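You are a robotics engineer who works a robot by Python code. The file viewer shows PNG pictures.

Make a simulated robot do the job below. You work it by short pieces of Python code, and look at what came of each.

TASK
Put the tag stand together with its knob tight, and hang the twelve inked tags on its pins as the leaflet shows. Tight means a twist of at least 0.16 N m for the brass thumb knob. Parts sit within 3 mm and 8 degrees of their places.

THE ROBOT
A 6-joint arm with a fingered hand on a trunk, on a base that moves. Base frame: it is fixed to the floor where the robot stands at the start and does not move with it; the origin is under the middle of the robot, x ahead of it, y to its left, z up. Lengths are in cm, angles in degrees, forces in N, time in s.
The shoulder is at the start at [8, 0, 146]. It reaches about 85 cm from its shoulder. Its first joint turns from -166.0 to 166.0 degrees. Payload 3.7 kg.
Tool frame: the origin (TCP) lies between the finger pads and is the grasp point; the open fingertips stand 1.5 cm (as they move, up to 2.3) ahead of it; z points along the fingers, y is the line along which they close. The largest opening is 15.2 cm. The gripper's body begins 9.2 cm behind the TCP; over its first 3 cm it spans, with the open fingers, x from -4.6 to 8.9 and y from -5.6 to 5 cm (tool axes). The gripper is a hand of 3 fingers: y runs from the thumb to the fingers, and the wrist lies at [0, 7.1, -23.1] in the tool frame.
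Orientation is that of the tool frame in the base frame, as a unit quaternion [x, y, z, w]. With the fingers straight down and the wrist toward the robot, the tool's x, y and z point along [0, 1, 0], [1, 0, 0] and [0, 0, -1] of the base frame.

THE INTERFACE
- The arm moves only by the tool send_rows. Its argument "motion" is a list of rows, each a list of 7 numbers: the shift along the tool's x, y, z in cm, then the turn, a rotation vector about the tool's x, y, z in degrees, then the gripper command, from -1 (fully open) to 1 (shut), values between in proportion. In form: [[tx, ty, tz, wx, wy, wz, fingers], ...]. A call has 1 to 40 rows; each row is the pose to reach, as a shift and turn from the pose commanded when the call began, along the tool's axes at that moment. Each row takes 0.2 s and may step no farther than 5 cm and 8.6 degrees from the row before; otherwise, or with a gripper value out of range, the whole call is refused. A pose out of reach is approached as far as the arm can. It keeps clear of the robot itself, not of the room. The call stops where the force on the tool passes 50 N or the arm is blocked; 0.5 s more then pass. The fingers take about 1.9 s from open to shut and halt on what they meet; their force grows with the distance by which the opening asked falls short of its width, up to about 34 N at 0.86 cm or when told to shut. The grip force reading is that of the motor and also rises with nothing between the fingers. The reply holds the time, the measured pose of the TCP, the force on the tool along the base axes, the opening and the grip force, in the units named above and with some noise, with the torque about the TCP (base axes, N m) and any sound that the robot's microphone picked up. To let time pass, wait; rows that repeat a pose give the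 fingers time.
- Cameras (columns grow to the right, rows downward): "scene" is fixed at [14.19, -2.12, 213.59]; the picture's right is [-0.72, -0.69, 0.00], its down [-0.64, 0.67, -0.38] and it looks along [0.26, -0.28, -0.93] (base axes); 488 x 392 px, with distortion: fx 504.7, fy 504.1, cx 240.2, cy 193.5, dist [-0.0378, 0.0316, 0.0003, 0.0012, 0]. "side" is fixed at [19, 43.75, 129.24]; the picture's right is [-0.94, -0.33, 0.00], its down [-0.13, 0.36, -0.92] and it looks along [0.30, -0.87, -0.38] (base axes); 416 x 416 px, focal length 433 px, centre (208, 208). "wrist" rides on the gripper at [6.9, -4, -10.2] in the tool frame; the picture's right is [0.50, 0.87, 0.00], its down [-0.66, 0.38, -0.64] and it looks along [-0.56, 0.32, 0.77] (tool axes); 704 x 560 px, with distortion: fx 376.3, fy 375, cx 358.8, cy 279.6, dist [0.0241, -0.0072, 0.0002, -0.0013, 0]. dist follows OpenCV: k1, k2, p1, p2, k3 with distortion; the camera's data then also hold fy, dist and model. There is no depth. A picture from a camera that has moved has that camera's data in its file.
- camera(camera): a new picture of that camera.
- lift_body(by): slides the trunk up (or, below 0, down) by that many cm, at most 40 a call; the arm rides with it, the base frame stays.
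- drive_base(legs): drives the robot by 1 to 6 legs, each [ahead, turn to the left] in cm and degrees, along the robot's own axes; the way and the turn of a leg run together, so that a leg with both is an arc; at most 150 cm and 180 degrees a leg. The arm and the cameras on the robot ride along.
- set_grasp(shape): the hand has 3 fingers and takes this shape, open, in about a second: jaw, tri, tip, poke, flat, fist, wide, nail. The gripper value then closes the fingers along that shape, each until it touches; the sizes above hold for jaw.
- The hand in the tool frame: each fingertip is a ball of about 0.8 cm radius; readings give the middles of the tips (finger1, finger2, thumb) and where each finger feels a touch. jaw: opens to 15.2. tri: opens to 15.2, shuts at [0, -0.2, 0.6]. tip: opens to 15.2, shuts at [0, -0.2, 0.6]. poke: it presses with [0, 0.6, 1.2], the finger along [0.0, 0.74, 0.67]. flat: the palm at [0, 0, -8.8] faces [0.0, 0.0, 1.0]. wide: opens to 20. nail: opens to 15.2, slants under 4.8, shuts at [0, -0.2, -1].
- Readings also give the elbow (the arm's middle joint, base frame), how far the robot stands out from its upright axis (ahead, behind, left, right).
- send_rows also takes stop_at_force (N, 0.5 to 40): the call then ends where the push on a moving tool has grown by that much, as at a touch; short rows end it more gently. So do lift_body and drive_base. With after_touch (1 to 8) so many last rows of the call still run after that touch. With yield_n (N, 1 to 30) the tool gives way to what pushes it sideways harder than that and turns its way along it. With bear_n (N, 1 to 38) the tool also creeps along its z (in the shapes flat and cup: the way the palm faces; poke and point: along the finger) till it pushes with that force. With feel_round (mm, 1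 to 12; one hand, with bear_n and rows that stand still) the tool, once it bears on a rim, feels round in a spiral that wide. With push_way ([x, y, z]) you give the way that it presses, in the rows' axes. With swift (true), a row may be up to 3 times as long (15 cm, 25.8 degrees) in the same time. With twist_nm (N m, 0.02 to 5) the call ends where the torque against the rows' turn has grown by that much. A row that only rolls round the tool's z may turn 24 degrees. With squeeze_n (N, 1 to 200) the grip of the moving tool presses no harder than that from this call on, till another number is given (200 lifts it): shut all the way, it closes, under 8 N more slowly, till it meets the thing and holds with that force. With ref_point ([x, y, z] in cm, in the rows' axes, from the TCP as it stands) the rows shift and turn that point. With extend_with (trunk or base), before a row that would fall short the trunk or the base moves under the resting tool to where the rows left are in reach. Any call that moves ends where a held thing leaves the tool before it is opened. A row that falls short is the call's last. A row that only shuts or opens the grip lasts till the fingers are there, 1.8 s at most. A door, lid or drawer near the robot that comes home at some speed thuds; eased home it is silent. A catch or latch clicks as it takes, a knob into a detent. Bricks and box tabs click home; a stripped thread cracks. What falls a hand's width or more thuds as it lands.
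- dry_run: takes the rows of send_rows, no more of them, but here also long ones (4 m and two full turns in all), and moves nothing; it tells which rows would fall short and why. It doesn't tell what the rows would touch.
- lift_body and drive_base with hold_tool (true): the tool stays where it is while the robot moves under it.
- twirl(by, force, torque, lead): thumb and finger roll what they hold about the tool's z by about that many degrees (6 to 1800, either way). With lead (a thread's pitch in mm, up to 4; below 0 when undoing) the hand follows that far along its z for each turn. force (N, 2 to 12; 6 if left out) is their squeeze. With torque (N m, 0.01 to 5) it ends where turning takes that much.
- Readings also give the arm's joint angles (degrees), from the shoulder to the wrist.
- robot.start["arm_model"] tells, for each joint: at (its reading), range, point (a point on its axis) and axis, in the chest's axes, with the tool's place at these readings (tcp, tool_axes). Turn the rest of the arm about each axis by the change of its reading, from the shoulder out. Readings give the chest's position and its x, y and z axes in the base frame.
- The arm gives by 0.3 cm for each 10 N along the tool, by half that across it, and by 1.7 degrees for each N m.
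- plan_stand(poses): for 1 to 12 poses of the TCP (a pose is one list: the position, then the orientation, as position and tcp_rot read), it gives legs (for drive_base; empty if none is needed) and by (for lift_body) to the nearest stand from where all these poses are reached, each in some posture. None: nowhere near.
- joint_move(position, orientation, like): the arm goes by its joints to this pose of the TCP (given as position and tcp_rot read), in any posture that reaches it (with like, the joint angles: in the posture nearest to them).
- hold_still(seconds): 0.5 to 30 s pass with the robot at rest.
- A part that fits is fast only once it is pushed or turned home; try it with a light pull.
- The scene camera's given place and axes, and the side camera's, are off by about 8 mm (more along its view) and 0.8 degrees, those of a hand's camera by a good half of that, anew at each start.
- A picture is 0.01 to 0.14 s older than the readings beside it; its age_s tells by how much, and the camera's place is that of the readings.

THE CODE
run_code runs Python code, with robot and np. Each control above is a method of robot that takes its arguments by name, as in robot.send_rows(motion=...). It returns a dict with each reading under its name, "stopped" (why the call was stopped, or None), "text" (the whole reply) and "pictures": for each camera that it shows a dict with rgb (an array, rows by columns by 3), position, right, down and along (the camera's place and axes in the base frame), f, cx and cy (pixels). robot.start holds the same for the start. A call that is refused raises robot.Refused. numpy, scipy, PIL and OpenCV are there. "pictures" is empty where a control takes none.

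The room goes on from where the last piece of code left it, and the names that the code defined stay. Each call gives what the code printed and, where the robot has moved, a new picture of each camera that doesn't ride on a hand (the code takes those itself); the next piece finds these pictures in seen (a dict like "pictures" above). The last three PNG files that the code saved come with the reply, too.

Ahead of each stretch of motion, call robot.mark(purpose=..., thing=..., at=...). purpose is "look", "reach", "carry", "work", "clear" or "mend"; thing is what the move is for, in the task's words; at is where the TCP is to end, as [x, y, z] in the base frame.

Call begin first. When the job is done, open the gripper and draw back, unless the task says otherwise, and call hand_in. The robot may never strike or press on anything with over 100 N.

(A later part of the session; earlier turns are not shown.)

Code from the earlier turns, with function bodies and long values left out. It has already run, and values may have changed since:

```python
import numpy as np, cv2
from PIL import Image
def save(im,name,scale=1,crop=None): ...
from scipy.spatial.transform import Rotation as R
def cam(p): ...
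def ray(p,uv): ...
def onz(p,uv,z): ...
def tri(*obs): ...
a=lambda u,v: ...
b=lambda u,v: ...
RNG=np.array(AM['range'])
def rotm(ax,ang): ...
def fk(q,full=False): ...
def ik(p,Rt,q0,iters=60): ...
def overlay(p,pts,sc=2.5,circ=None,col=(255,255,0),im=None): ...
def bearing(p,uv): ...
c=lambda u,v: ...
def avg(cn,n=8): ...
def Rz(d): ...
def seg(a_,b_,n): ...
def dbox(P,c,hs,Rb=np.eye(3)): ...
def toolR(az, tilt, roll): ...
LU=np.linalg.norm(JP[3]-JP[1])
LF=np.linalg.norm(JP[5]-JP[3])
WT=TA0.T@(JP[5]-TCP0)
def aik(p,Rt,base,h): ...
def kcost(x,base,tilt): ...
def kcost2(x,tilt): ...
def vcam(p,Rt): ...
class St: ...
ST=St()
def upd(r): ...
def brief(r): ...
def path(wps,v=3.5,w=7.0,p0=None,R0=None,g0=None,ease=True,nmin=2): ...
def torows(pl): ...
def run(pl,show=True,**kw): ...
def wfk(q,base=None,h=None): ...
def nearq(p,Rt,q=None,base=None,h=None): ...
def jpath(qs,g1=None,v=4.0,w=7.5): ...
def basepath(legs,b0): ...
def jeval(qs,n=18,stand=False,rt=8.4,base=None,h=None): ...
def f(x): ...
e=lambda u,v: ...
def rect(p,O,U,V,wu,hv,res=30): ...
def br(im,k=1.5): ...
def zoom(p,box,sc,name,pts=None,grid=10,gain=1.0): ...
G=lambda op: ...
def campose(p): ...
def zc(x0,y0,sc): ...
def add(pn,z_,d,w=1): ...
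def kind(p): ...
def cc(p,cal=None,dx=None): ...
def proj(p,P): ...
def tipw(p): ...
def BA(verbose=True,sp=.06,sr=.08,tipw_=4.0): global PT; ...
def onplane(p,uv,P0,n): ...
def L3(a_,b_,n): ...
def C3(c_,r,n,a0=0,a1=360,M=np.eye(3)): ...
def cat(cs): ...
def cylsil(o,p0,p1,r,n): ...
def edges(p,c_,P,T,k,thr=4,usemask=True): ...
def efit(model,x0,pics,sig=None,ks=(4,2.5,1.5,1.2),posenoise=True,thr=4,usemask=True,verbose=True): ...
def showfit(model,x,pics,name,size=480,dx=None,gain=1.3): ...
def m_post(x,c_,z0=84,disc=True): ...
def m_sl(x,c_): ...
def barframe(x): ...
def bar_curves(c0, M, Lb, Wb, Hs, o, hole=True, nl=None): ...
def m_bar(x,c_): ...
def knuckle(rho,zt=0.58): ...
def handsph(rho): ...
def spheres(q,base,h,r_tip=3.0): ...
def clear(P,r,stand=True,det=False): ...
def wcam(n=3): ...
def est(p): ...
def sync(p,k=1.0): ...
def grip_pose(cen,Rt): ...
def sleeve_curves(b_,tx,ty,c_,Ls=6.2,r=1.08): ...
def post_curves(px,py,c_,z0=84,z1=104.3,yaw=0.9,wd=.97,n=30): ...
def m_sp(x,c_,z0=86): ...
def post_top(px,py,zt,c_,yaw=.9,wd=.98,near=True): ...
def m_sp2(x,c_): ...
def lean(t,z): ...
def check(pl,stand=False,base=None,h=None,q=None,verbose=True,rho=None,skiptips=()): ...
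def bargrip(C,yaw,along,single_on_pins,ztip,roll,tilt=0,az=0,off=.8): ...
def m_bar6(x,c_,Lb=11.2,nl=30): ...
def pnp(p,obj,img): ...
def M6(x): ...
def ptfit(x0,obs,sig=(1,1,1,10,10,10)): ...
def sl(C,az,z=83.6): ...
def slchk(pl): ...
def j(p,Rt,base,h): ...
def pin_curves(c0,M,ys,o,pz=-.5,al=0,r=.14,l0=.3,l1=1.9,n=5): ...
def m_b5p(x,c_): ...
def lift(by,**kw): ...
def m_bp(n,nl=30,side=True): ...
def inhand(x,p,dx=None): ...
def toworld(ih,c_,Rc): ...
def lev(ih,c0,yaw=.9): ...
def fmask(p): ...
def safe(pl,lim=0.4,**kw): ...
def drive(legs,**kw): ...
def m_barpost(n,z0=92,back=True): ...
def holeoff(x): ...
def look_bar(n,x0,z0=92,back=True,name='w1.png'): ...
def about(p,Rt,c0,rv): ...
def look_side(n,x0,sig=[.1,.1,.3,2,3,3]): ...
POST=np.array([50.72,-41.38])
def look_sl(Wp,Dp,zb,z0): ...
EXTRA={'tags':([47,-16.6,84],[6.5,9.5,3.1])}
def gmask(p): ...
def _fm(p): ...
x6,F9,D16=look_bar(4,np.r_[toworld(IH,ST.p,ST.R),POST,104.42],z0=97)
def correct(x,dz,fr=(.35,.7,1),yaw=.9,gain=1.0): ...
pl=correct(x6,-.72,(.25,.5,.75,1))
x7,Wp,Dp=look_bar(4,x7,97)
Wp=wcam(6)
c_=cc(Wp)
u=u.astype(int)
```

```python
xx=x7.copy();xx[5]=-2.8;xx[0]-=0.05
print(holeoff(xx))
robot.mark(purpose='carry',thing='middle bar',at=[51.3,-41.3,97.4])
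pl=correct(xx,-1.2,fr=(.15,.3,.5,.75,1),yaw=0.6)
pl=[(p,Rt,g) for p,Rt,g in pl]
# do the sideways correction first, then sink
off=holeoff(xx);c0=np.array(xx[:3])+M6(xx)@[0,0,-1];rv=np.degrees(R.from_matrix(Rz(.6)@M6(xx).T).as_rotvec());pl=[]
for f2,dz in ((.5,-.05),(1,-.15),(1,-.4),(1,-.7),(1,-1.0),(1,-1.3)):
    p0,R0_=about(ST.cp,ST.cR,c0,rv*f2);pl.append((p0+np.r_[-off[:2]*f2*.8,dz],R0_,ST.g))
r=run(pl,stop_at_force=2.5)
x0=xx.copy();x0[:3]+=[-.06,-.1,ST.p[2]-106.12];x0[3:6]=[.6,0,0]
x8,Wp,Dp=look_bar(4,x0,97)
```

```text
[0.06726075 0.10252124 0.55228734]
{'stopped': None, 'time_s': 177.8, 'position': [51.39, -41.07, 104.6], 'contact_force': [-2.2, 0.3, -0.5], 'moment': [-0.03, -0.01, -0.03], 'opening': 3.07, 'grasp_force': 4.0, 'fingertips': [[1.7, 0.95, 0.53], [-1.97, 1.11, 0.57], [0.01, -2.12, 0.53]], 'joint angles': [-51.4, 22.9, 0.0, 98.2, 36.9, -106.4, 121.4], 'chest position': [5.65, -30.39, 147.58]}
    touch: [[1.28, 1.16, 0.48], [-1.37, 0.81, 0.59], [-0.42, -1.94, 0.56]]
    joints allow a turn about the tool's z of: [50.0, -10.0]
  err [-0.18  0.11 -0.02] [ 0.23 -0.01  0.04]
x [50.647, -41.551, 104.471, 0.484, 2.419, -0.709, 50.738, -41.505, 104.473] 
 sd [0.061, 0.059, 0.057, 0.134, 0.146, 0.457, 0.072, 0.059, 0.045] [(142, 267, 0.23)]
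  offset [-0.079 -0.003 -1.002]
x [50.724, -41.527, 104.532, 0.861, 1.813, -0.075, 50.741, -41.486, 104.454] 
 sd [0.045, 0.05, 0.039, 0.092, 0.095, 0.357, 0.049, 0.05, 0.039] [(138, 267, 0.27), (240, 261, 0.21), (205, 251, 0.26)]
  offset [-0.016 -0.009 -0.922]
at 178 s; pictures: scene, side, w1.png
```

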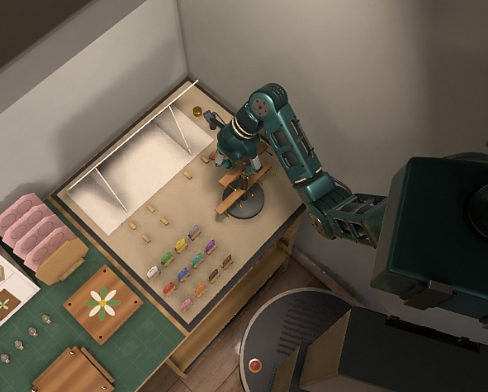

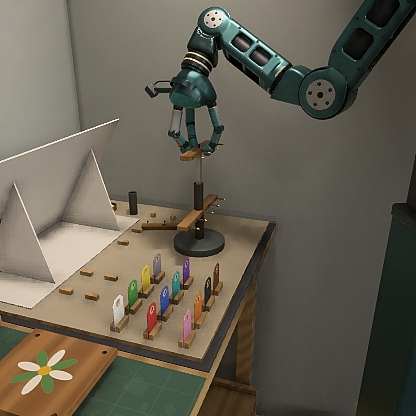

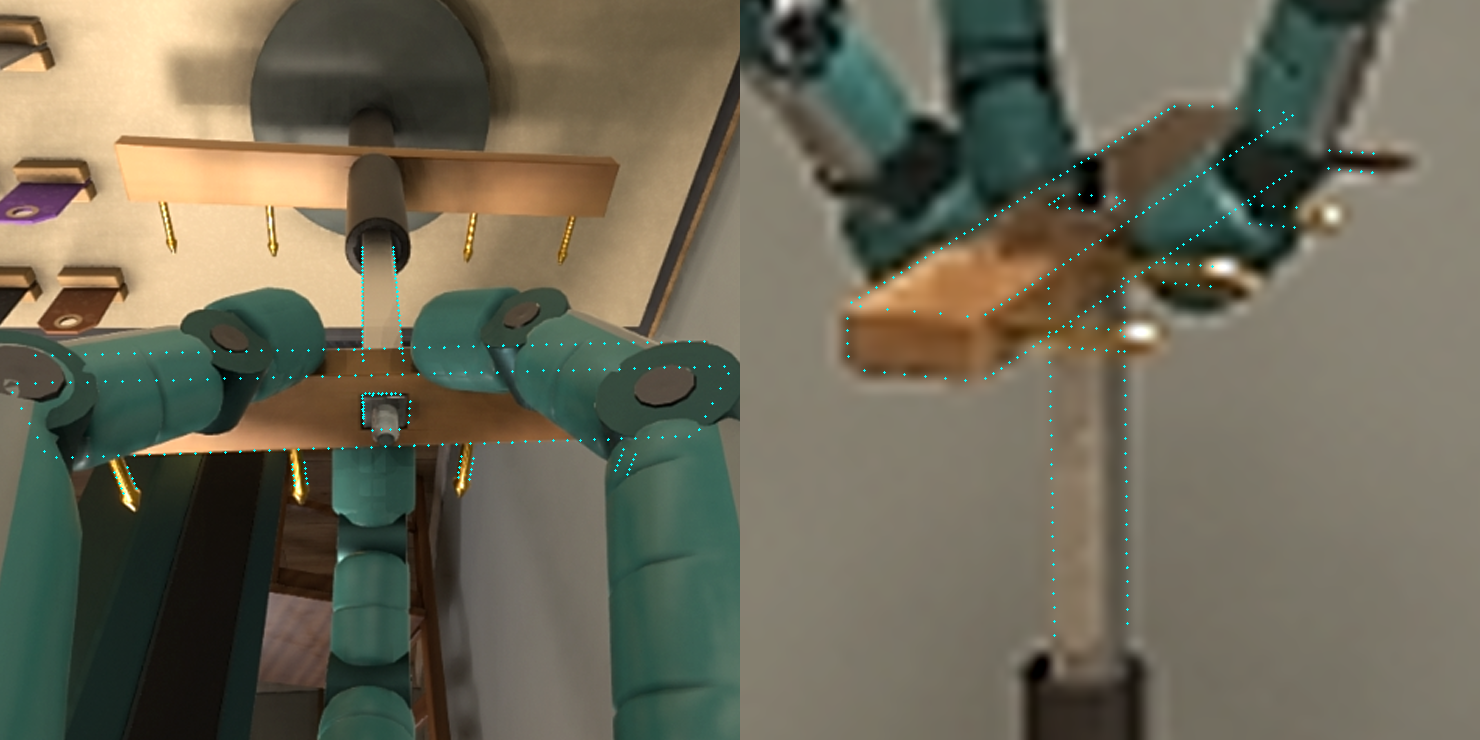

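```python
c0=np.array(x8[:3]);p1,R1=about(ST.cp,ST.cR,c0,np.array([-1.2,0,0]))
p1=p1+[-.1,0.04,0]
pl=path([(p1+[0,0,-1],R1),(np.r_[p1[:2],97.2],R1)],v=.5,ease=False)
safe(pl,lim=-9,stand=1)
r=run(pl,stop_at_force=4)
x0=x8.copy();x0[2]+=ST.p[2]-104.6;x0[4]=0.5
x9=look_side(4,x0[:6])
Wp=wcam();save(Wp,'w2.png') if False else Image.fromarray(Wp['rgb']).save('w2.png')
```

```text
15 rows; qmin [ -52.   19.    0.   88.   34. -106.  113.] qmax [-52.  23.   0.  98.  36. -94. 121.] end [-52.  19.   0.  88.  34. -94. 113.] 
   {'post': (0.1, 39, 0), 'bars': (5.7, 48, 14)}
{'stopped': None, 'time_s': 181.3, 'position': [51.28, -41.2, 97.32], 'contact_force': [0.6, 0.0, 2.4], 'moment': [0.01, -0.04, 0.02], 'opening': 2.95, 'grasp_force': 1.6, 'fingertips': [[1.7, 0.97, 0.5], [-1.97, 1.11, 0.57], [0.03, -2.18, 0.67]], 'joint angles': [-52.0, 18.8, 0.0, 88.6, 34.0, -94.6, 113.1], 'chest position': [5.66, -30.51, 147.66]}
    touch: [[1.33, 1.32, 0.61], [-1.35, 0.82, 0.6], [-0.43, -2.05, 0.55]]
    joints allow a turn about the tool's z of: [50.0, -40.0]
  err [-0.19 -0.07  0.12] [-0.05 -0.23 -0.06]
x [50.741, -41.557, 97.225, 0.878, 0.058, -5.855] 
 sd [0.06, 0.074, 0.093, 0.21, 0.21, 0.713] [(136, 156, 0.26), (137, 156, 0.36)]
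at 181 s; pictures: scene, side, w1.png, w2.png
```

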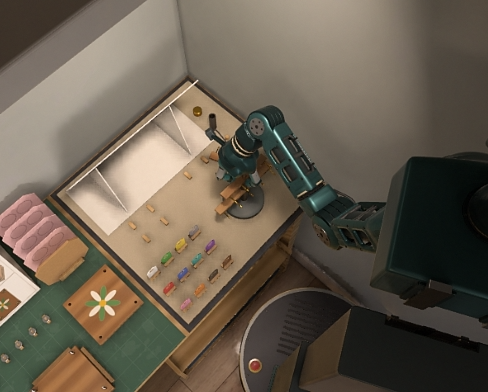

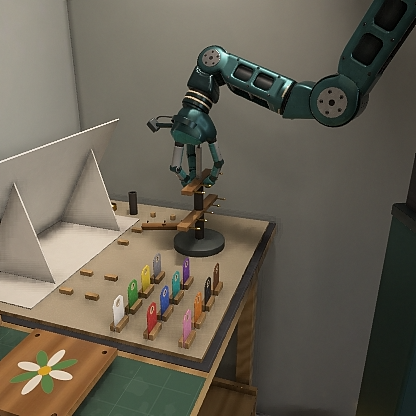

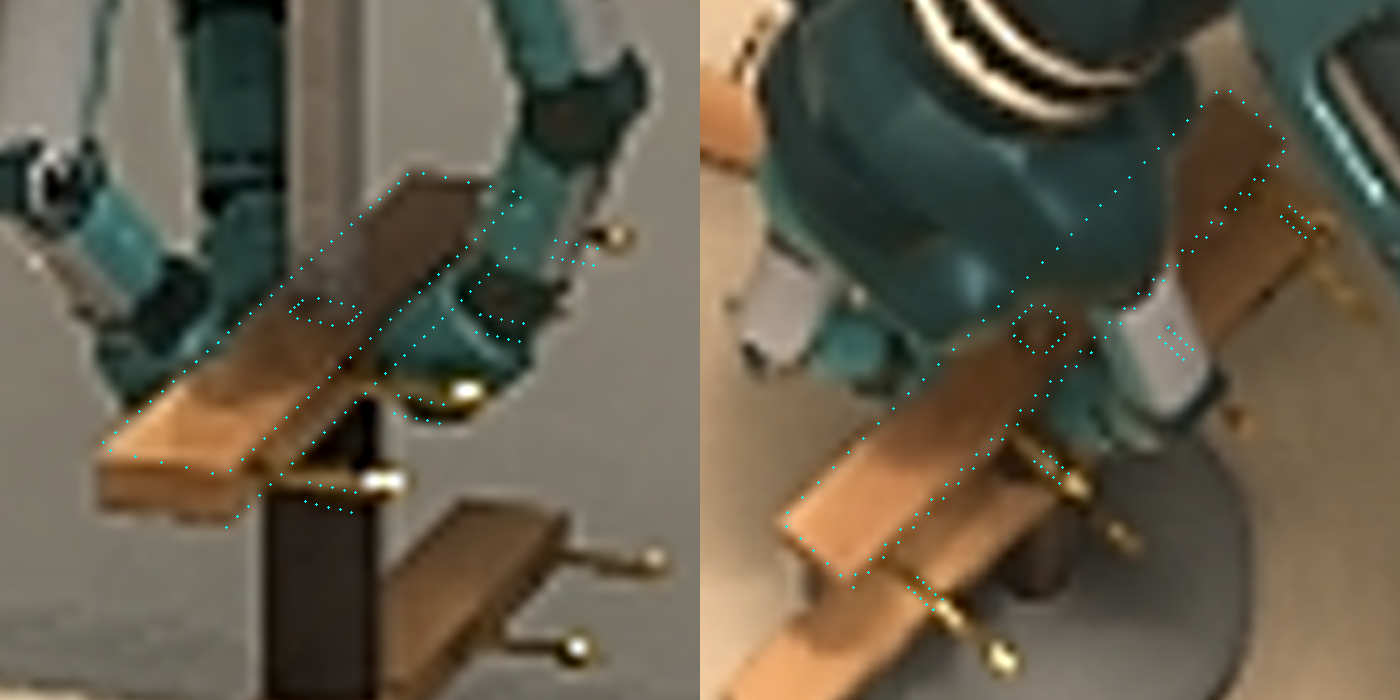

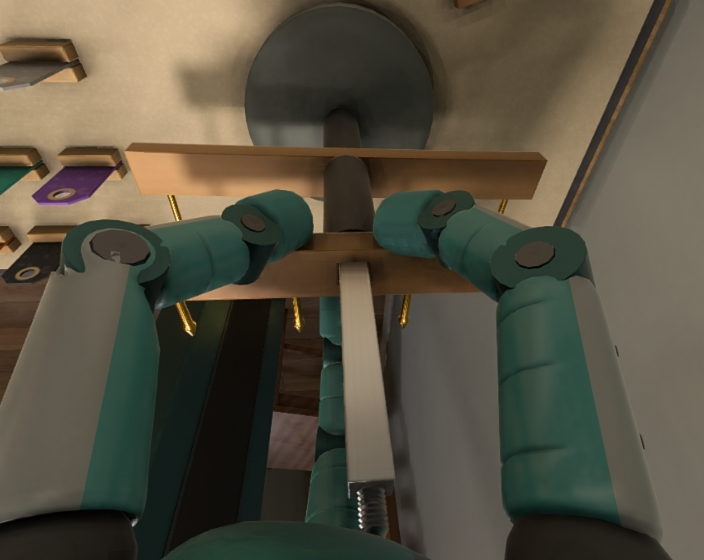

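```python
robot.mark(purpose='clear',thing='middle bar',at=[51.3,-41.3,109])
p0=ST.cp.copy()
pl=[(p0+[0,0,.05],ST.cR,G(3.6)),(p0+[0,0,.1],ST.cR,G(4.4)),(p0+[0,0,.1],ST.cR,G(4.6))]
pl+=path([(p0+[0,0,2.5],None,G(4.6)),(np.r_[p0[:2],109.0],None,G(4.6))],v=2.2,p0=pl[-1][0],g0=G(4.6))
safe(pl,lim=-9,stand=2)
r=run(pl)
x9=look_side(4,[50.72,-41.4,97.3,.5,0,0])
print(LU,LF,RNG,EXTRA)
```

```text
11 rows; qmin [ -52.   19.    0.   88.   34. -113.  113.] qmax [-52.  26.   0. 104.  37. -94. 127.] end [ -52.   26.    0.  104.   37. -113.  127.] 
   {'post': (0.4, 39, 0), 'bars': (-1.0, 39, 0)}
{'stopped': None, 'time_s': 184.5, 'position': [51.44, -41.01, 109.19], 'contact_force': [0.2, 0.1, -0.1], 'moment': [0.01, -0.01, -0.02], 'opening': 4.75, 'grasp_force': 0.2, 'fingertips': [[2.71, 1.67, 0.54], [-2.76, 1.52, 0.61], [0.0, -3.12, 0.65]], 'joint angles': [-52.1, 26.1, 0.0, 104.3, 37.3, -113.3, 126.9], 'chest position': [5.66, -30.51, 147.66]}
    joints allow a turn about the tool's z of: [50.0, 0.0]
  err [-0.03  0.12  0.19] [ 0.06 -0.26 -0.06]
x [50.718, -41.454, 97.332, 1.183, 0.041, -0.819] 
 sd [0.06, 0.074, 0.093, 0.208, 0.171, 0.633] [(150, 156, 0.12), (139, 156, 0.29)]
34.31083502335669 26.40988261995876 [[-164.  164.]
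 [ -66.  124.]
 [   0.    0.]
 [   2.  147.]
 [-164.  164.]
 [-115.   55.]
 [-172.  172.]] {'tags': ([47, -16.6, 84], [6.5, 9.5, 3.1])}
at 184 s; pictures: scene, side, w1.png
```

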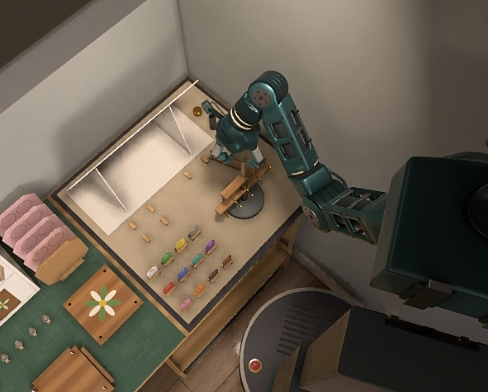

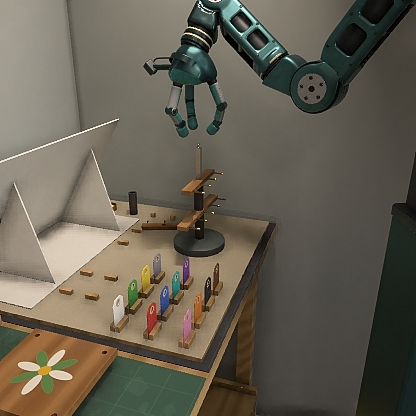

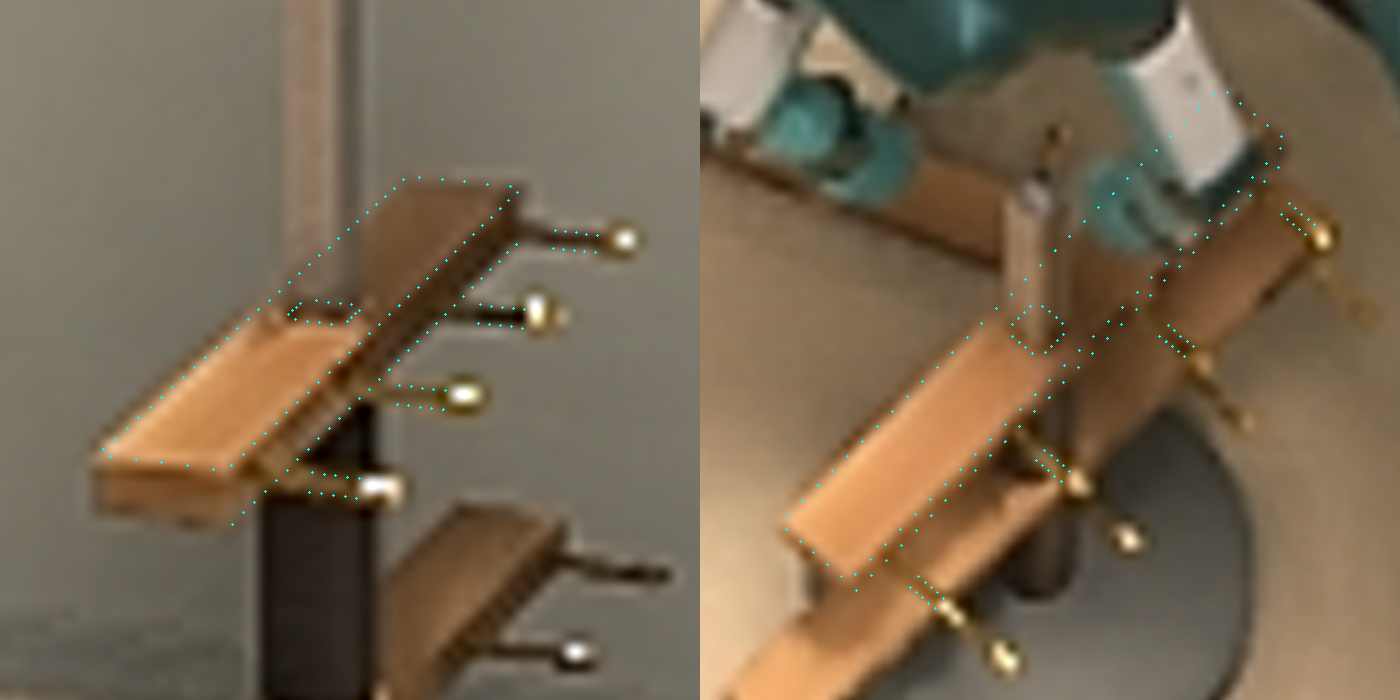

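```python
S3=np.array([73.93,-52.49,87.35])
def pose_sl(az,tilt,roll,zt=86.45):
    Rt=toolR(az,tilt,roll);return np.r_[S3[:2],zt]-Rt@[0,0,.6],Rt
res=[]
for hd in (-25,-40,-63.7):
  b=(5.7,-30.5,hd)
  best=[]
  for h in (122,126,130,134,138,142):
    for tilt,az in [(0,0)]+[(t,a) for t in (4,8,12,16) for a in (-40,-20,0,20,40,60,90)]:
      for roll in range(180,300,10):
        p,Rt=pose_sl(az,tilt,roll)
        for q in aik(p,Rt,b,h):
            if q[6]<0 or q[5]>0 or q[3]<12: continue
            P,r_=spheres(q,b,h,3.0);d=clear(P,r_,stand=2,det=True)
            best.append((min(v[0] for k,v in d.items() if k!='table'),h,tilt,az,roll,q.round(0).tolist(),d))
  for t in (0,4,8,12,16):
    bb=sorted([x for x in best if x[2]==t],key=lambda x:-x[0])[:2]
    for x in bb: print(hd,x[:6],{k:v for k,v in x[6].items() if v[0]<5})
```

```text
-25 (1.1, 122, 0, 0, 190, [-5.0, 60.0, 0.0, 43.0, 20.0, -68.0, 148.0]) {'wall': (1.1, 19), 'easel': (1.1, 40), 'post': (1.3, 8), 'table': (4.6, 48)}
-25 (1.1, 126, 0, 0, 190, [-5.0, 59.0, 0.0, 35.0, 22.0, -60.0, 145.0]) {'wall': (1.1, 19), 'easel': (1.1, 40), 'post': (3.3, 8), 'table': (4.6, 48)}
-25 (1.5, 122, 4, 20, 200, [-3.0, 58.0, 0.0, 46.0, 30.0, -71.0, 136.0]) {'wall': (1.9, 19), 'easel': (1.5, 40), 'post': (2.3, 8), 'table': (4.5, 39)}
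-25 (1.5, 122, 4, 40, 200, [-2.0, 59.0, 0.0, 43.0, 31.0, -70.0, 136.0]) {'wall': (1.6, 19), 'easel': (1.5, 40), 'post': (2.6, 8), 'table': (4.4, 30)}
-25 (1.9, 122, 8, -20, 220, [-2.0, 58.0, 0.0, 46.0, 36.0, -77.0, 115.0]) {'wall': (1.9, 15), 'easel': (1.9, 40), 'post': (2.6, 8), 'table': (4.2, 39)}
-25 (1.9, 122, 8, 0, 200, [-3.0, 53.0, 0.0, 55.0, 30.0, -71.0, 136.0]) {'wall': (2.2, 19), 'easel': (1.9, 40), 'post': (2.3, 9), 'table': (4.3, 39), 'bars': (3.7, 8)}
-25 (2.5, 122, 12, -20, 220, [-2.0, 53.0, 0.0, 55.0, 36.0, -77.0, 115.0]) {'wall': (2.5, 15), 'easel': (2.5, 40), 'post': (2.6, 9), 'table': (4.0, 39), 'bars': (3.8, 8)}
-25 (2.5, 126, 12, -20, 220, [-2.0, 52.0, 0.0, 49.0, 38.0, -72.0, 110.0]) {'wall': (2.5, 15), 'easel': (2.5, 40), 'post': (3.1, 9), 'table': (4.0, 39)}
-25 (2.8, 126, 16, -20, 220, [-2.0, 48.0, 0.0, 56.0, 38.0, -71.0, 110.0]) {'wall': (2.9, 26), 'easel': (2.8, 20), 'post': (2.8, 9), 'table': (3.7, 39)}
-25 (2.8, 130, 16, -20, 210, [-3.0, 44.0, 0.0, 53.0, 37.0, -60.0, 115.0]) {'wall': (2.8, 26), 'easel': (2.9, 40), 'post': (3.1, 9), 'table': (3.8, 39)}
-40 (1.1, 122, 0, 0, 190, [-22.0, 61.0, 0.0, 39.0, 19.0, -65.0, 149.0]) {'wall': (1.1, 19), 'easel': (1.1, 40), 'post': (2.3, 8), 'table': (4.6, 48)}
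-40 (1.1, 126, 0, 0, 190, [-22.0, 62.0, 0.0, 29.0, 21.0, -57.0, 146.0]) {'wall': (1.1, 19), 'easel': (1.1, 40), 'post': (4.5, 8), 'table': (4.6, 48)}
-40 (1.5, 122, 4, 20, 200, [-20.0, 59.0, 0.0, 43.0, 29.0, -68.0, 137.0]) {'wall': (1.9, 19), 'easel': (1.5, 40), 'post': (3.1, 8), 'table': (4.5, 39)}
-40 (1.5, 122, 4, 40, 200, [-19.0, 61.0, 0.0, 39.0, 30.0, -68.0, 137.0]) {'wall': (1.6, 19), 'easel': (1.5, 40), 'post': (3.6, 8), 'table': (4.4, 30)}
-40 (1.9, 122, 8, -20, 220, [-19.0, 59.0, 0.0, 43.0, 36.0, -75.0, 116.0]) {'wall': (1.9, 15), 'easel': (1.9, 40), 'post': (3.4, 8), 'table': (4.2, 39)}
-40 (1.9, 122, 8, 0, 200, [-20.0, 54.0, 0.0, 53.0, 29.0, -69.0, 138.0]) {'wall': (2.2, 19), 'easel': (1.9, 40), 'post': (3.0, 9), 'table': (4.3, 39), 'bars': (4.2, 8)}
-40 (2.5, 122, 12, -20, 220, [-19.0, 54.0, 0.0, 53.0, 36.0, -75.0, 116.0]) {'wall': (2.5, 15), 'easel': (2.5, 40), 'post': (3.3, 9), 'table': (3.9, 39), 'bars': (4.2, 8)}
-40 (2.5, 126, 12, -20, 220, [-19.0, 53.0, 0.0, 46.0, 37.0, -69.0, 111.0]) {'wall': (2.5, 15), 'easel': (2.5, 40), 'post': (3.8, 9), 'table': (3.9, 39)}
-40 (2.8, 122, 16, -20, 220, [-19.0, 50.0, 0.0, 60.0, 36.0, -75.0, 115.0]) {'wall': (2.9, 26), 'easel': (2.8, 20), 'post': (3.3, 9), 'table': (3.7, 39), 'bars': (3.0, 8)}
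-40 (2.8, 126, 16, -20, 210, [-20.0, 46.0, 0.0, 58.0, 33.0, -64.0, 122.0]) {'wall': (2.8, 26), 'easel': (2.9, 40), 'post': (3.2, 9), 'table': (3.8, 39), 'bars': (4.7, 9)}
-63.7 (0.3, 122, 0, 0, 180, [-49.0, 71.0, 0.0, 18.0, 12.0, -51.0, 161.0]) {'wall': (0.3, 19), 'easel': (1.1, 16), 'table': (4.6, 48)}
-63.7 (1.5, 122, 4, 20, 200, [-46.0, 68.0, 0.0, 23.0, 30.0, -57.0, 134.0]) {'wall': (1.9, 19), 'easel': (1.5, 40), 'table': (4.5, 39)}
-63.7 (1.3, 122, 4, -20, 190, [-48.0, 62.0, 0.0, 36.0, 19.0, -59.0, 150.0]) {'wall': (1.4, 19), 'easel': (1.3, 40), 'post': (3.5, 9), 'table': (4.4, 39)}
-63.7 (1.9, 122, 8, -20, 220, [-46.0, 67.0, 0.0, 25.0, 37.0, -65.0, 112.0]) {'wall': (1.9, 15), 'easel': (1.9, 40), 'table': (4.1, 39)}
-63.7 (1.9, 122, 8, 0, 200, [-46.0, 59.0, 0.0, 42.0, 28.0, -62.0, 137.0]) {'wall': (2.1, 19), 'easel': (1.9, 40), 'post': (4.2, 9), 'table': (4.2, 39)}
-63.7 (2.5, 122, 12, -20, 220, [-46.0, 59.0, 0.0, 41.0, 35.0, -69.0, 115.0]) {'wall': (2.5, 15), 'easel': (2.5, 40), 'post': (4.5, 9), 'table': (3.9, 39)}
-63.7 (2.5, 126, 12, -20, 220, [-46.0, 60.0, 0.0, 31.0, 38.0, -61.0, 108.0]) {'wall': (2.5, 15), 'easel': (2.5, 40), 'table': (3.9, 39)}
-63.7 (2.8, 122, 16, -20, 200, [-48.0, 50.0, 0.0, 59.0, 25.0, -61.0, 138.0]) {'wall': (2.9, 26), 'easel': (2.8, 44), 'post': (3.3, 10), 'table': (3.8, 39), 'bars': (3.3, 9)}
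-63.7 (2.8, 122, 16, -20, 210, [-47.0, 52.0, 0.0, 55.0, 31.0, -65.0, 126.0]) {'wall': (2.8, 26), 'easel': (2.9, 40), 'post': (3.9, 10), 'table': (3.8, 39), 'bars': (3.9, 9)}
at 184 s; pictures: none, as the robot has not moved
```

```python
def ev(p,Rt,b,h,rho=3.0,stand=2,fam=1):
    out=[]
    for q in aik(p,Rt,b,h):
        if q[5]>0 or q[3]<8: continue
        P,r_=spheres(q,b,h,rho);d=clear(P,r_,stand=stand,det=True)
        out.append((min(v[0] for k,v in d.items() if k!='table'),q.round(0).tolist(),{k:v for k,v in d.items() if v[0]<4}))
    return out
for hd in (-10,-25,-35):
    b=(5.7,-30.5,hd);print('== heading',hd)
    for h in (126,130):
      for (az,tl,ro) in ((-20,8,215),(-20,10,215),(-10,8,205)):
        p,Rt=pose_sl(az,tl,ro)
        print(h,az,tl,ro,[ (ev(p+d,Rt,b,h) or [None])[0] for d in ([0,0,0],[0,0,3])])
    for h in (144,147.5):
      for z in (104,107.5):
        print('short place',h,z,ev(np.array([50.0,-41.4,z]),toolR(0,0,181),b,h,stand=0))
    print('sleeve hover',ev(np.array([50.7,-41.4,112.3]),toolR(-20,8,215),b,147,stand=0),ev(np.array([50.7,-41.4,112.3]),toolR(-20,8,215),b,140,stand=0))
```

```text
== heading -10
126 -20 8 215 [(1.8, [15.0, 56.0, 0.0, 41.0, 37.0, -70.0, 113.0], {'wall': (2.4, 15), 'easel': (1.8, 40), 'post': (2.8, 8)}), (0.3, [15.0, 56.0, 0.0, 47.0, 36.0, -75.0, 117.0], {'wall': (2.4, 15), 'easel': (0.3, 40), 'post': (3.3, 8)})]
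126 -20 10 215 [(2.1, [15.0, 53.0, 0.0, 46.0, 37.0, -70.0, 114.0], {'wall': (2.6, 26), 'easel': (2.1, 40), 'post': (2.5, 8)}), (0.6, [15.0, 54.0, 0.0, 51.0, 36.0, -75.0, 117.0], {'wall': (2.6, 26), 'easel': (0.6, 40), 'post': (2.9, 8)})]
126 -10 8 205 [(1.8, [14.0, 53.0, 0.0, 47.0, 34.0, -67.0, 124.0], {'wall': (2.5, 26), 'easel': (1.8, 40), 'post': (2.3, 9)}), (0.5, [14.0, 54.0, 0.0, 52.0, 33.0, -71.0, 128.0], {'wall': (2.5, 26), 'easel': (0.5, 40), 'post': (2.8, 8)})]
130 -20 8 215 [(1.8, [15.0, 58.0, 0.0, 27.0, 40.0, -61.0, 106.0], {'wall': (2.4, 15), 'easel': (1.8, 40)}), (0.3, [15.0, 56.0, 0.0, 38.0, 37.0, -68.0, 112.0], {'wall': (2.4, 15), 'easel': (0.3, 40)})]
130 -20 10 215 [(2.1, [15.0, 54.0, 0.0, 35.0, 39.0, -63.0, 107.0], {'wall': (2.6, 26), 'easel': (2.1, 40)}), (0.6, [15.0, 53.0, 0.0, 44.0, 37.0, -69.0, 112.0], {'wall': (2.6, 26), 'easel': (0.6, 40)})]
130 -10 8 205 [(1.8, [14.0, 54.0, 0.0, 36.0, 37.0, -59.0, 118.0], {'wall': (2.5, 26), 'easel': (1.8, 40)}), (0.5, [14.0, 53.0, 0.0, 45.0, 35.0, -65.0, 123.0], {'wall': (2.5, 26), 'easel': (0.5, 40)})]
short place 144 104 [(0.9, [8.0, 11.0, 0.0, 124.0, 12.0, -96.0, 166.0], {'post': (0.9, 48)})]
short place 144 107.5 [(1.5, [8.0, 15.0, 0.0, 128.0, 13.0, -104.0, 168.0], {'post': (1.5, 48)})]
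short place 147.5 104 [(0.9, [8.0, 7.0, 0.0, 120.0, 12.0, -89.0, 165.0], {'post': (0.9, 48)})]
short place 147.5 107.5 [(1.5, [8.0, 11.0, 0.0, 124.0, 12.0, -96.0, 166.0], {'post': (1.5, 48)})]
sleeve hover [(5.5, [14.0, 16.0, 0.0, 128.0, 36.0, -109.0, 142.0], {})] []
== heading -25
126 -20 8 215 [(1.8, [-3.0, 55.0, 0.0, 42.0, 36.0, -69.0, 116.0], {'wall': (2.4, 15), 'easel': (1.8, 40), 'post': (3.3, 8)}), (0.3, [-3.0, 56.0, 0.0, 48.0, 35.0, -74.0, 119.0], {'wall': (2.4, 15), 'easel': (0.3, 40), 'post': (3.7, 8)})]
126 -20 10 215 [(2.1, [-3.0, 53.0, 0.0, 47.0, 36.0, -70.0, 116.0], {'wall': (2.6, 26), 'easel': (2.1, 40), 'post': (3.0, 9)}), (0.6, [-3.0, 53.0, 0.0, 52.0, 35.0, -74.0, 119.0], {'wall': (2.6, 26), 'easel': (0.6, 40), 'post': (3.4, 8)})]
126 -10 8 205 [(1.8, [-3.0, 52.0, 0.0, 48.0, 33.0, -66.0, 127.0], {'wall': (2.5, 26), 'easel': (1.8, 40), 'post': (2.8, 9)}), (0.5, [-3.0, 53.0, 0.0, 53.0, 31.0, -71.0, 130.0], {'wall': (2.5, 26), 'easel': (0.5, 40), 'post': (3.3, 8)})]
130 -20 8 215 [(1.8, [-3.0, 57.0, 0.0, 30.0, 39.0, -61.0, 109.0], {'wall': (2.4, 15), 'easel': (1.8, 40)}), (0.3, [-3.0, 55.0, 0.0, 40.0, 36.0, -68.0, 114.0], {'wall': (2.4, 15), 'easel': (0.3, 40)})]
130 -20 10 215 [(2.1, [-3.0, 53.0, 0.0, 37.0, 38.0, -62.0, 110.0], {'wall': (2.6, 26), 'easel': (2.1, 40)}), (0.6, [-3.0, 52.0, 0.0, 45.0, 36.0, -68.0, 115.0], {'wall': (2.6, 26), 'easel': (0.6, 40)})]
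130 -10 8 205 [(1.8, [-3.0, 53.0, 0.0, 38.0, 35.0, -58.0, 121.0], {'wall': (2.5, 26), 'easel': (1.8, 40)}), (0.5, [-3.0, 52.0, 0.0, 46.0, 33.0, -64.0, 126.0], {'wall': (2.5, 26), 'easel': (0.5, 40)})]
short place 144 104 [(0.9, [-11.0, 11.0, 0.0, 124.0, 10.0, -96.0, 169.0], {'post': (0.9, 48)})]
short place 144 107.5 [(1.5, [-11.0, 15.0, 0.0, 127.0, 10.0, -103.0, 170.0], {'post': (1.5, 48)})]
short place 147.5 104 [(0.9, [-11.0, 7.0, 0.0, 119.0, 10.0, -88.0, 168.0], {'post': (0.9, 48)})]
short place 147.5 107.5 [(1.5, [-11.0, 11.0, 0.0, 124.0, 10.0, -96.0, 169.0], {'post': (1.5, 48)})]
sleeve hover [(5.5, [-5.0, 16.0, 0.0, 129.0, 34.0, -108.0, 144.0], {})] []
== heading -35
126 -20 8 215 [(1.7, [-14.0, 56.0, 0.0, 41.0, 35.0, -68.0, 117.0], {'wall': (2.4, 15), 'easel': (1.7, 40), 'post': (3.9, 8)}), (0.3, [-14.0, 56.0, 0.0, 47.0, 34.0, -73.0, 120.0], {'wall': (2.4, 15), 'easel': (0.3, 40)})]
126 -20 10 215 [(2.1, [-14.0, 53.0, 0.0, 46.0, 35.0, -68.0, 117.0], {'wall': (2.6, 26), 'easel': (2.1, 40), 'post': (3.5, 9)}), (0.6, [-14.0, 54.0, 0.0, 51.0, 34.0, -73.0, 120.0], {'wall': (2.6, 26), 'easel': (0.6, 40), 'post': (3.9, 8)})]
126 -10 8 205 [(1.8, [-14.0, 53.0, 0.0, 47.0, 32.0, -65.0, 128.0], {'wall': (2.5, 26), 'easel': (1.8, 40), 'post': (3.3, 9)}), (0.5, [-14.0, 54.0, 0.0, 52.0, 31.0, -70.0, 131.0], {'wall': (2.5, 26), 'easel': (0.5, 40), 'post': (3.8, 8)})]
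130 -20 8 215 [(1.7, [-14.0, 58.0, 0.0, 28.0, 39.0, -59.0, 109.0], {'wall': (2.4, 15), 'easel': (1.7, 40)}), (0.3, [-14.0, 56.0, 0.0, 38.0, 36.0, -66.0, 115.0], {'wall': (2.4, 15), 'easel': (0.3, 40)})]
130 -20 10 215 [(2.1, [-14.0, 54.0, 0.0, 36.0, 38.0, -61.0, 110.0], {'wall': (2.6, 26), 'easel': (2.1, 40)}), (0.6, [-14.0, 53.0, 0.0, 44.0, 36.0, -67.0, 115.0], {'wall': (2.6, 26), 'easel': (0.6, 40)})]
130 -10 8 205 [(1.8, [-14.0, 54.0, 0.0, 36.0, 35.0, -57.0, 122.0], {'wall': (2.5, 26), 'easel': (1.8, 40)}), (0.5, [-14.0, 53.0, 0.0, 45.0, 33.0, -63.0, 126.0], {'wall': (2.5, 26), 'easel': (0.5, 40)})]
short place 144 104 [(0.9, [-23.0, 11.0, 0.0, 123.0, 8.0, -95.0, 171.0], {'post': (0.9, 48)})]
short place 144 107.5 [(1.5, [-23.0, 16.0, 0.0, 127.0, 8.0, -103.0, 172.0], {'post': (1.5, 48)})]
short place 147.5 104 [(0.9, [-23.0, 8.0, 0.0, 119.0, 8.0, -88.0, 170.0], {'post': (0.9, 48)})]
short place 147.5 107.5 [(1.5, [-23.0, 11.0, 0.0, 123.0, 8.0, -95.0, 171.0], {'post': (1.5, 48)})]
sleeve hover [(5.5, [-18.0, 17.0, 0.0, 128.0, 32.0, -107.0, 145.0], {})] []
at 184 s; pictures: none, as the robot has not moved
```

```python
KN=np.array([81.1,-52.8,82.4])
for hd in (-20,):
  b=(5.7,-30.5,hd);best=[]
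  for h in (114,118,122,126,130,134):
    for tilt,az in [(t,a) for t in (12,16,20,24,28,32,36) for a in (-30,-20,-10,0,10,20,30)]:
      for roll in range(170,280,10):
        Rt=toolR(az,tilt,roll);p=KN-Rt@[0,0,.6]
        for e in ev(p,Rt,b,h,rho=2.8,stand=3):
            best.append((e[0],h,tilt,az,roll,e[1],e[2]))
  for t in (12,16,20,24,28,32,36):
    for x in sorted([x for x in best if x[2]==t],key=lambda x:-x[0])[:3]: print(hd,x)
Sp=avg('scene',10);Dp=avg('side',10)
u=proj(cc(Sp),KN[None])[0].astype(int);a=zoom(Sp,(u[0]-20,u[1]-20,u[0]+20,u[1]+20),16,None,pts=proj(cc(Sp),KN[None]),gain=1.4)
u=proj(cc(Dp),KN[None])[0].astype(int);b_=zoom(Dp,(u[0]-20,u[1]-20,u[0]+20,u[1]+20),16,None,pts=proj(cc(Dp),KN[None]),gain=1.4)
Image.fromarray(np.hstack([a,b_])).save('k.png')
```

```text
-20 (-0.9, 118, 12, -20, 180, [-2.0, 70.0, 0.0, 16.0, 18.0, -37.0, 151.0], {'wall': (0.8, 19), 'easel': (-0.7, 16), 'post': (-0.4, 8), 'table': (0.1, 39), 'bars': (-0.9, 9)})
-20 (-1.3, 118, 12, 0, 170, [-2.0, 69.0, 0.0, 18.0, 13.0, -36.0, 166.0], {'wall': (-0.7, 19), 'easel': (0.1, 16), 'post': (-0.5, 8), 'table': (0.2, 30), 'bars': (-1.3, 9)})
-20 (-2.1, 118, 12, -30, 170, [-4.0, 68.0, 0.0, 21.0, 3.0, -37.0, 171.0], {'wall': (0.6, 19), 'easel': (-1.2, 16), 'post': (-2.1, 8), 'table': (0.1, 39), 'bars': (-1.9, 8)})
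-20 (-1.0, 122, 16, -30, 180, [-3.0, 64.0, 0.0, 19.0, 16.0, -30.0, 150.0], {'wall': (1.6, 19), 'easel': (-0.7, 16), 'post': (-0.7, 8), 'table': (-0.1, 39), 'bars': (-1.0, 9)})
-20 (-1.1, 122, 16, -10, 180, [-1.0, 64.0, 0.0, 18.0, 27.0, -30.0, 143.0], {'wall': (0.5, 19), 'easel': (0.3, 16), 'post': (0.2, 8), 'table': (0.0, 39), 'bars': (-1.1, 9)})
-20 (-1.3, 122, 16, 0, 170, [-1.0, 64.0, 0.0, 19.0, 19.0, -29.0, 161.0], {'wall': (-0.7, 19), 'easel': (0.7, 16), 'post': (-0.1, 8), 'table': (0.0, 30), 'bars': (-1.3, 9)})
-20 (-1.4, 122, 20, -10, 200, [1.0, 63.0, 0.0, 18.0, 48.0, -39.0, 108.0], {'wall': (2.4, 26), 'easel': (-0.2, 44), 'post': (1.2, 8), 'table': (-0.3, 39), 'bars': (-1.4, 9)})
-20 (-1.6, 114, 20, 10, 190, [3.0, 61.0, 0.0, 41.0, 36.0, -52.0, 138.0], {'wall': (0.0, 19), 'easel': (1.5, 44), 'post': (1.4, 8), 'table': (0.0, 39), 'bars': (-1.6, 9)})
-20 (-1.7, 114, 20, -20, 200, [-0.0, 59.0, 0.0, 46.0, 30.0, -56.0, 130.0], {'wall': (2.7, 26), 'easel': (-0.6, 40), 'post': (-0.4, 8), 'table': (-0.4, 39), 'bars': (-1.7, 9)})
-20 (-0.8, 122, 24, -30, 220, [-0.0, 65.0, 0.0, 16.0, 45.0, -45.0, 89.0], {'wall': (3.3, 26), 'easel': (0.1, 44), 'post': (0.9, 8), 'table': (-0.6, 39), 'bars': (-0.8, 9)})
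-20 (-1.2, 114, 24, 20, 200, [5.0, 63.0, 0.0, 33.0, 52.0, -55.0, 120.0], {'wall': (-0.5, 15), 'easel': (1.0, 44), 'post': (3.3, 8), 'table': (-0.0, 39), 'bars': (-1.2, 7)})
-20 (-1.3, 114, 24, 10, 210, [5.0, 63.0, 0.0, 35.0, 52.0, -59.0, 110.0], {'wall': (-0.1, 15), 'easel': (-0.1, 44), 'post': (3.0, 8), 'table': (-0.3, 39), 'bars': (-1.3, 7)})
-20 (-1.1, 118, 28, 10, 200, [5.0, 55.0, 0.0, 40.0, 55.0, -49.0, 113.0], {'wall': (0.7, 19), 'easel': (0.8, 44), 'post': (3.1, 8), 'table': (-0.3, 39), 'bars': (-1.1, 8)})
-20 (-1.1, 118, 28, 20, 200, [6.0, 61.0, 0.0, 27.0, 62.0, -49.0, 107.0], {'wall': (-0.9, 15), 'easel': (1.2, 44), 'post': (3.8, 8), 'table': (-0.1, 39), 'bars': (-1.1, 7)})
-20 (-1.2, 114, 28, 0, 230, [5.0, 63.0, 0.0, 34.0, 55.0, -67.0, 88.0], {'wall': (-0.4, 15), 'easel': (1.1, 44), 'post': (3.2, 8), 'table': (-0.8, 39), 'bars': (-1.2, 7)})
-20 (-0.5, 118, 32, 10, 210, [6.0, 55.0, 0.0, 37.0, 64.0, -54.0, 97.0], {'wall': (-0.5, 15), 'easel': (0.5, 44), 'table': (-0.6, 39), 'bars': (-0.5, 9)})
-20 (-0.7, 118, 32, 0, 220, [5.0, 54.0, 0.0, 40.0, 59.0, -58.0, 90.0], {'wall': (0.5, 15), 'easel': (0.8, 44), 'post': (3.4, 8), 'table': (-0.9, 39), 'bars': (-0.7, 9)})
-20 (-1.1, 114, 32, 0, 240, [6.0, 63.0, 0.0, 33.0, 57.0, -72.0, 76.0], {'wall': (-1.1, 15), 'easel': (1.8, 20), 'post': (3.8, 8), 'table': (-1.0, 39), 'bars': (-0.7, 7)})
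-20 (-0.6, 118, 36, 0, 230, [6.0, 55.0, 0.0, 38.0, 63.0, -62.0, 77.0], {'wall': (-0.4, 15), 'easel': (1.8, 44), 'table': (-1.1, 39), 'bars': (-0.6, 9)})
-20 (-0.6, 122, 36, 10, 200, [6.0, 51.0, 0.0, 34.0, 74.0, -43.0, 92.0], {'wall': (0.5, 19), 'easel': (1.2, 44), 'table': (-0.5, 39), 'bars': (-0.6, 8)})
-20 (-0.7, 122, 36, 0, 210, [5.0, 49.0, 0.0, 39.0, 68.0, -47.0, 86.0], {'wall': (1.5, 15), 'easel': (0.6, 44), 'post': (3.4, 9), 'table': (-0.9, 39), 'bars': (-0.7, 10)})
at 184 s; pictures: k.png
```

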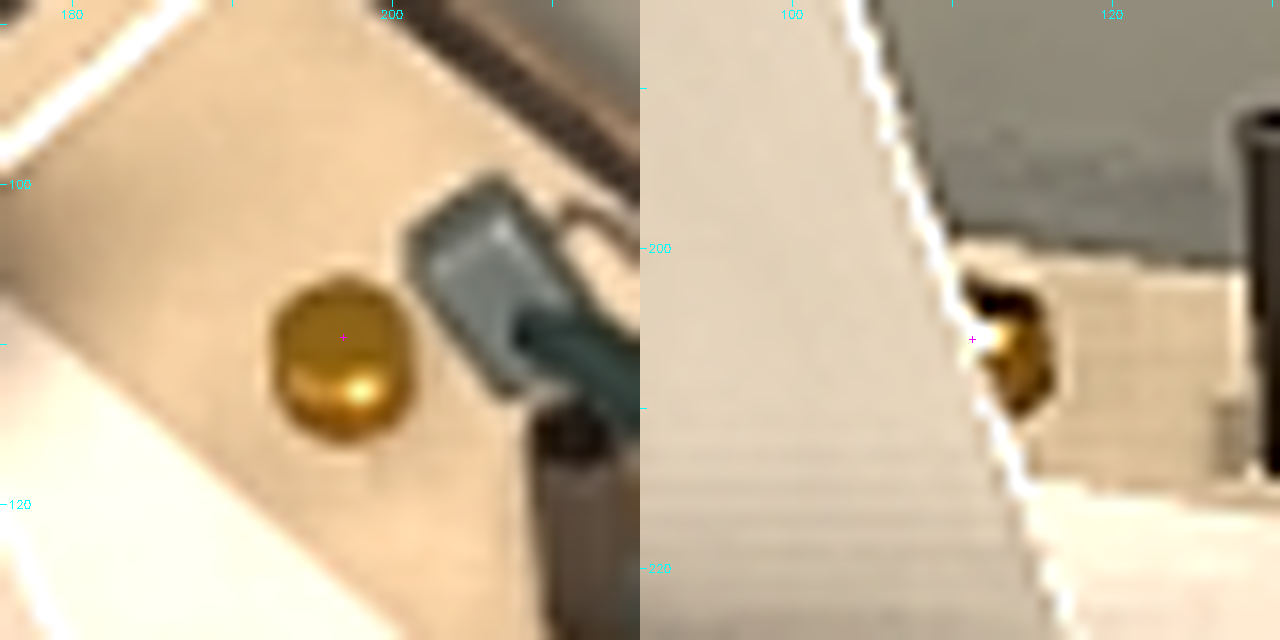

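```python
from scipy.optimize import differential_evolution
def kn_cost(x,tilt,stand,KN=KN,det=False,rho=2.6):
    bx,by,hd,h,az,roll=x;Rt=toolR(az,tilt,roll);p=KN-Rt@[0,0,.6];b=(bx,by,hd)
    B=Rz(hd);wv=B.T@(p+Rt@WT-[bx,by,h])-[8,0,0];d=np.linalg.norm(wv)
    if d>LU+LF-.35: return 20+d-LU-LF
    best=15;o=None
    for q in aik(p,Rt,b,h):
        if q[5]>0 : continue
        P,r_=spheres(q,b,h,rho);dd=clear(P,r_,stand=stand,det=True)
        r2=clear(P,r_+0,stand=stand,det=True)
        c=-min(v[0] for k,v in dd.items() if k!='table')
        if c<best: best=c;o=(q.round(0).tolist(),{k:v for k,v in dd.items() if v[0]<4},round(d,1))
    return (best,o) if det else best
import time
for stand in (2,3):
  for tilt in (10,14,18,24):
    t0=time.time()
    r_=differential_evolution(kn_cost,[(5,7),(-32,-20),(-60,10),(108,135),(-60,90),(150,280)],args=(tilt,stand),maxiter=25,popsize=10,seed=1,polish=False,tol=0)
    print(stand,tilt,r_.x.round(1),kn_cost(r_.x,tilt,stand,det=True),round(time.time()-t0))
```

```text
2 10 [  7.  -32.  -19.7 110.7  16.6 197.8] (-0.5, ([1.0, 72.0, 0.0, 27.0, 33.0, -61.0, 135.0], {'wall': (0.9, 19), 'easel': (0.5, 16), 'post': (0.9, 6), 'table': (0.3, 39), 'bars': (1.5, 6)}, np.float64(60.3))) 2
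2 14 [  6.5 -30.3 -27.4 112.2  10.  196.6] (-0.8, ([-6.0, 68.0, 0.0, 31.0, 35.0, -57.0, 133.0], {'wall': (0.9, 19), 'easel': (0.8, 40), 'post': (1.1, 7), 'table': (0.1, 39), 'bars': (1.0, 6)}, np.float64(60.0))) 3
2 18 [  5.9 -29.8 -15.1 115.5   6.5 196.5] (-0.8, ([9.0, 65.0, 0.0, 29.0, 42.0, -51.0, 125.0], {'wall': (0.9, 19), 'easel': (0.8, 44), 'post': (0.8, 8), 'table': (0.0, 39), 'bars': (2.1, 8)}, np.float64(60.2))) 2
2 24 [  7.  -30.3 -34.8 114.7 -13.1 238. ] (-1.1, ([-13.0, 65.0, 0.0, 32.0, 46.0, -71.0, 87.0], {'wall': (1.1, 15), 'easel': (1.1, 21), 'post': (2.2, 7), 'table': (-0.5, 39), 'bars': (1.3, 8)}, np.float64(59.9))) 2
3 10 [  6.7 -31.8 -25.1 108.    1.6 191.3] (2.2, ([-6.0, 70.0, 0.0, 37.0, 24.0, -64.0, 147.0], {'wall': (0.8, 19), 'easel': (0.0, 16), 'post': (0.3, 7), 'table': (0.2, 39), 'bars': (-2.2, 8)}, np.float64(59.4))) 3
3 14 [  6.9 -31.9 -43.3 108.9  12.4 200.3] (1.1, ([-25.0, 70.0, 0.0, 35.0, 34.0, -62.0, 136.0], {'wall': (1.1, 19), 'easel': (0.5, 44), 'post': (2.8, 7), 'table': (0.1, 39), 'bars': (-1.1, 8)}, np.float64(59.7))) 2
3 18 [  7.  -31.4 -50.3 109.3  18.1 206.5] (0.3, ([-30.0, 71.0, 0.0, 30.0, 43.0, -61.0, 125.0], {'wall': (-0.3, 15), 'easel': (0.2, 44), 'table': (0.0, 39), 'bars': (-0.3, 8)}, np.float64(60.1))) 3
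3 24 [  5.6 -31.  -49.  112.8  10.9 206.6] (-0.1, ([-28.0, 65.0, 0.0, 32.0, 49.0, -53.0, 116.0], {'wall': (0.1, 15), 'easel': (0.2, 44), 'table': (-0.2, 39), 'bars': (0.1, 7)}, np.float64(60.0))) 3
at 184 s; pictures: none, as the robot has not moved
```

```python
zoom(Sp,(140,190,400,392),5,'s.png',gain=1.8)
zoom(Dp,(160,210,416,416),5,'d.png',gain=2.2)
Rt=toolR(0,5,200);p=KN-Rt@[0,0,.6]
ps=robot.plan_stand(poses=[[float(v) for v in np.r_[p,R.from_matrix(Rt).as_quat()]]]);print(ps['text'])
print([k for k in robot.start.keys()])
```

```text
legs: None
by: None
['stopped', 'text', 'time_s', 'position', 'tcp_rot', 'contact_force', 'moment', 'opening', 'grasp_force', 'shape', 'fingertips', 'joint angles', 'elbow', 'trunk travel left (down, up)', 'robot x, y, heading', 'stands out', 'chest position', 'chest axes', 'pictures', 'arm_model']
at 184 s; pictures: scene, side, s.png, d.png
```

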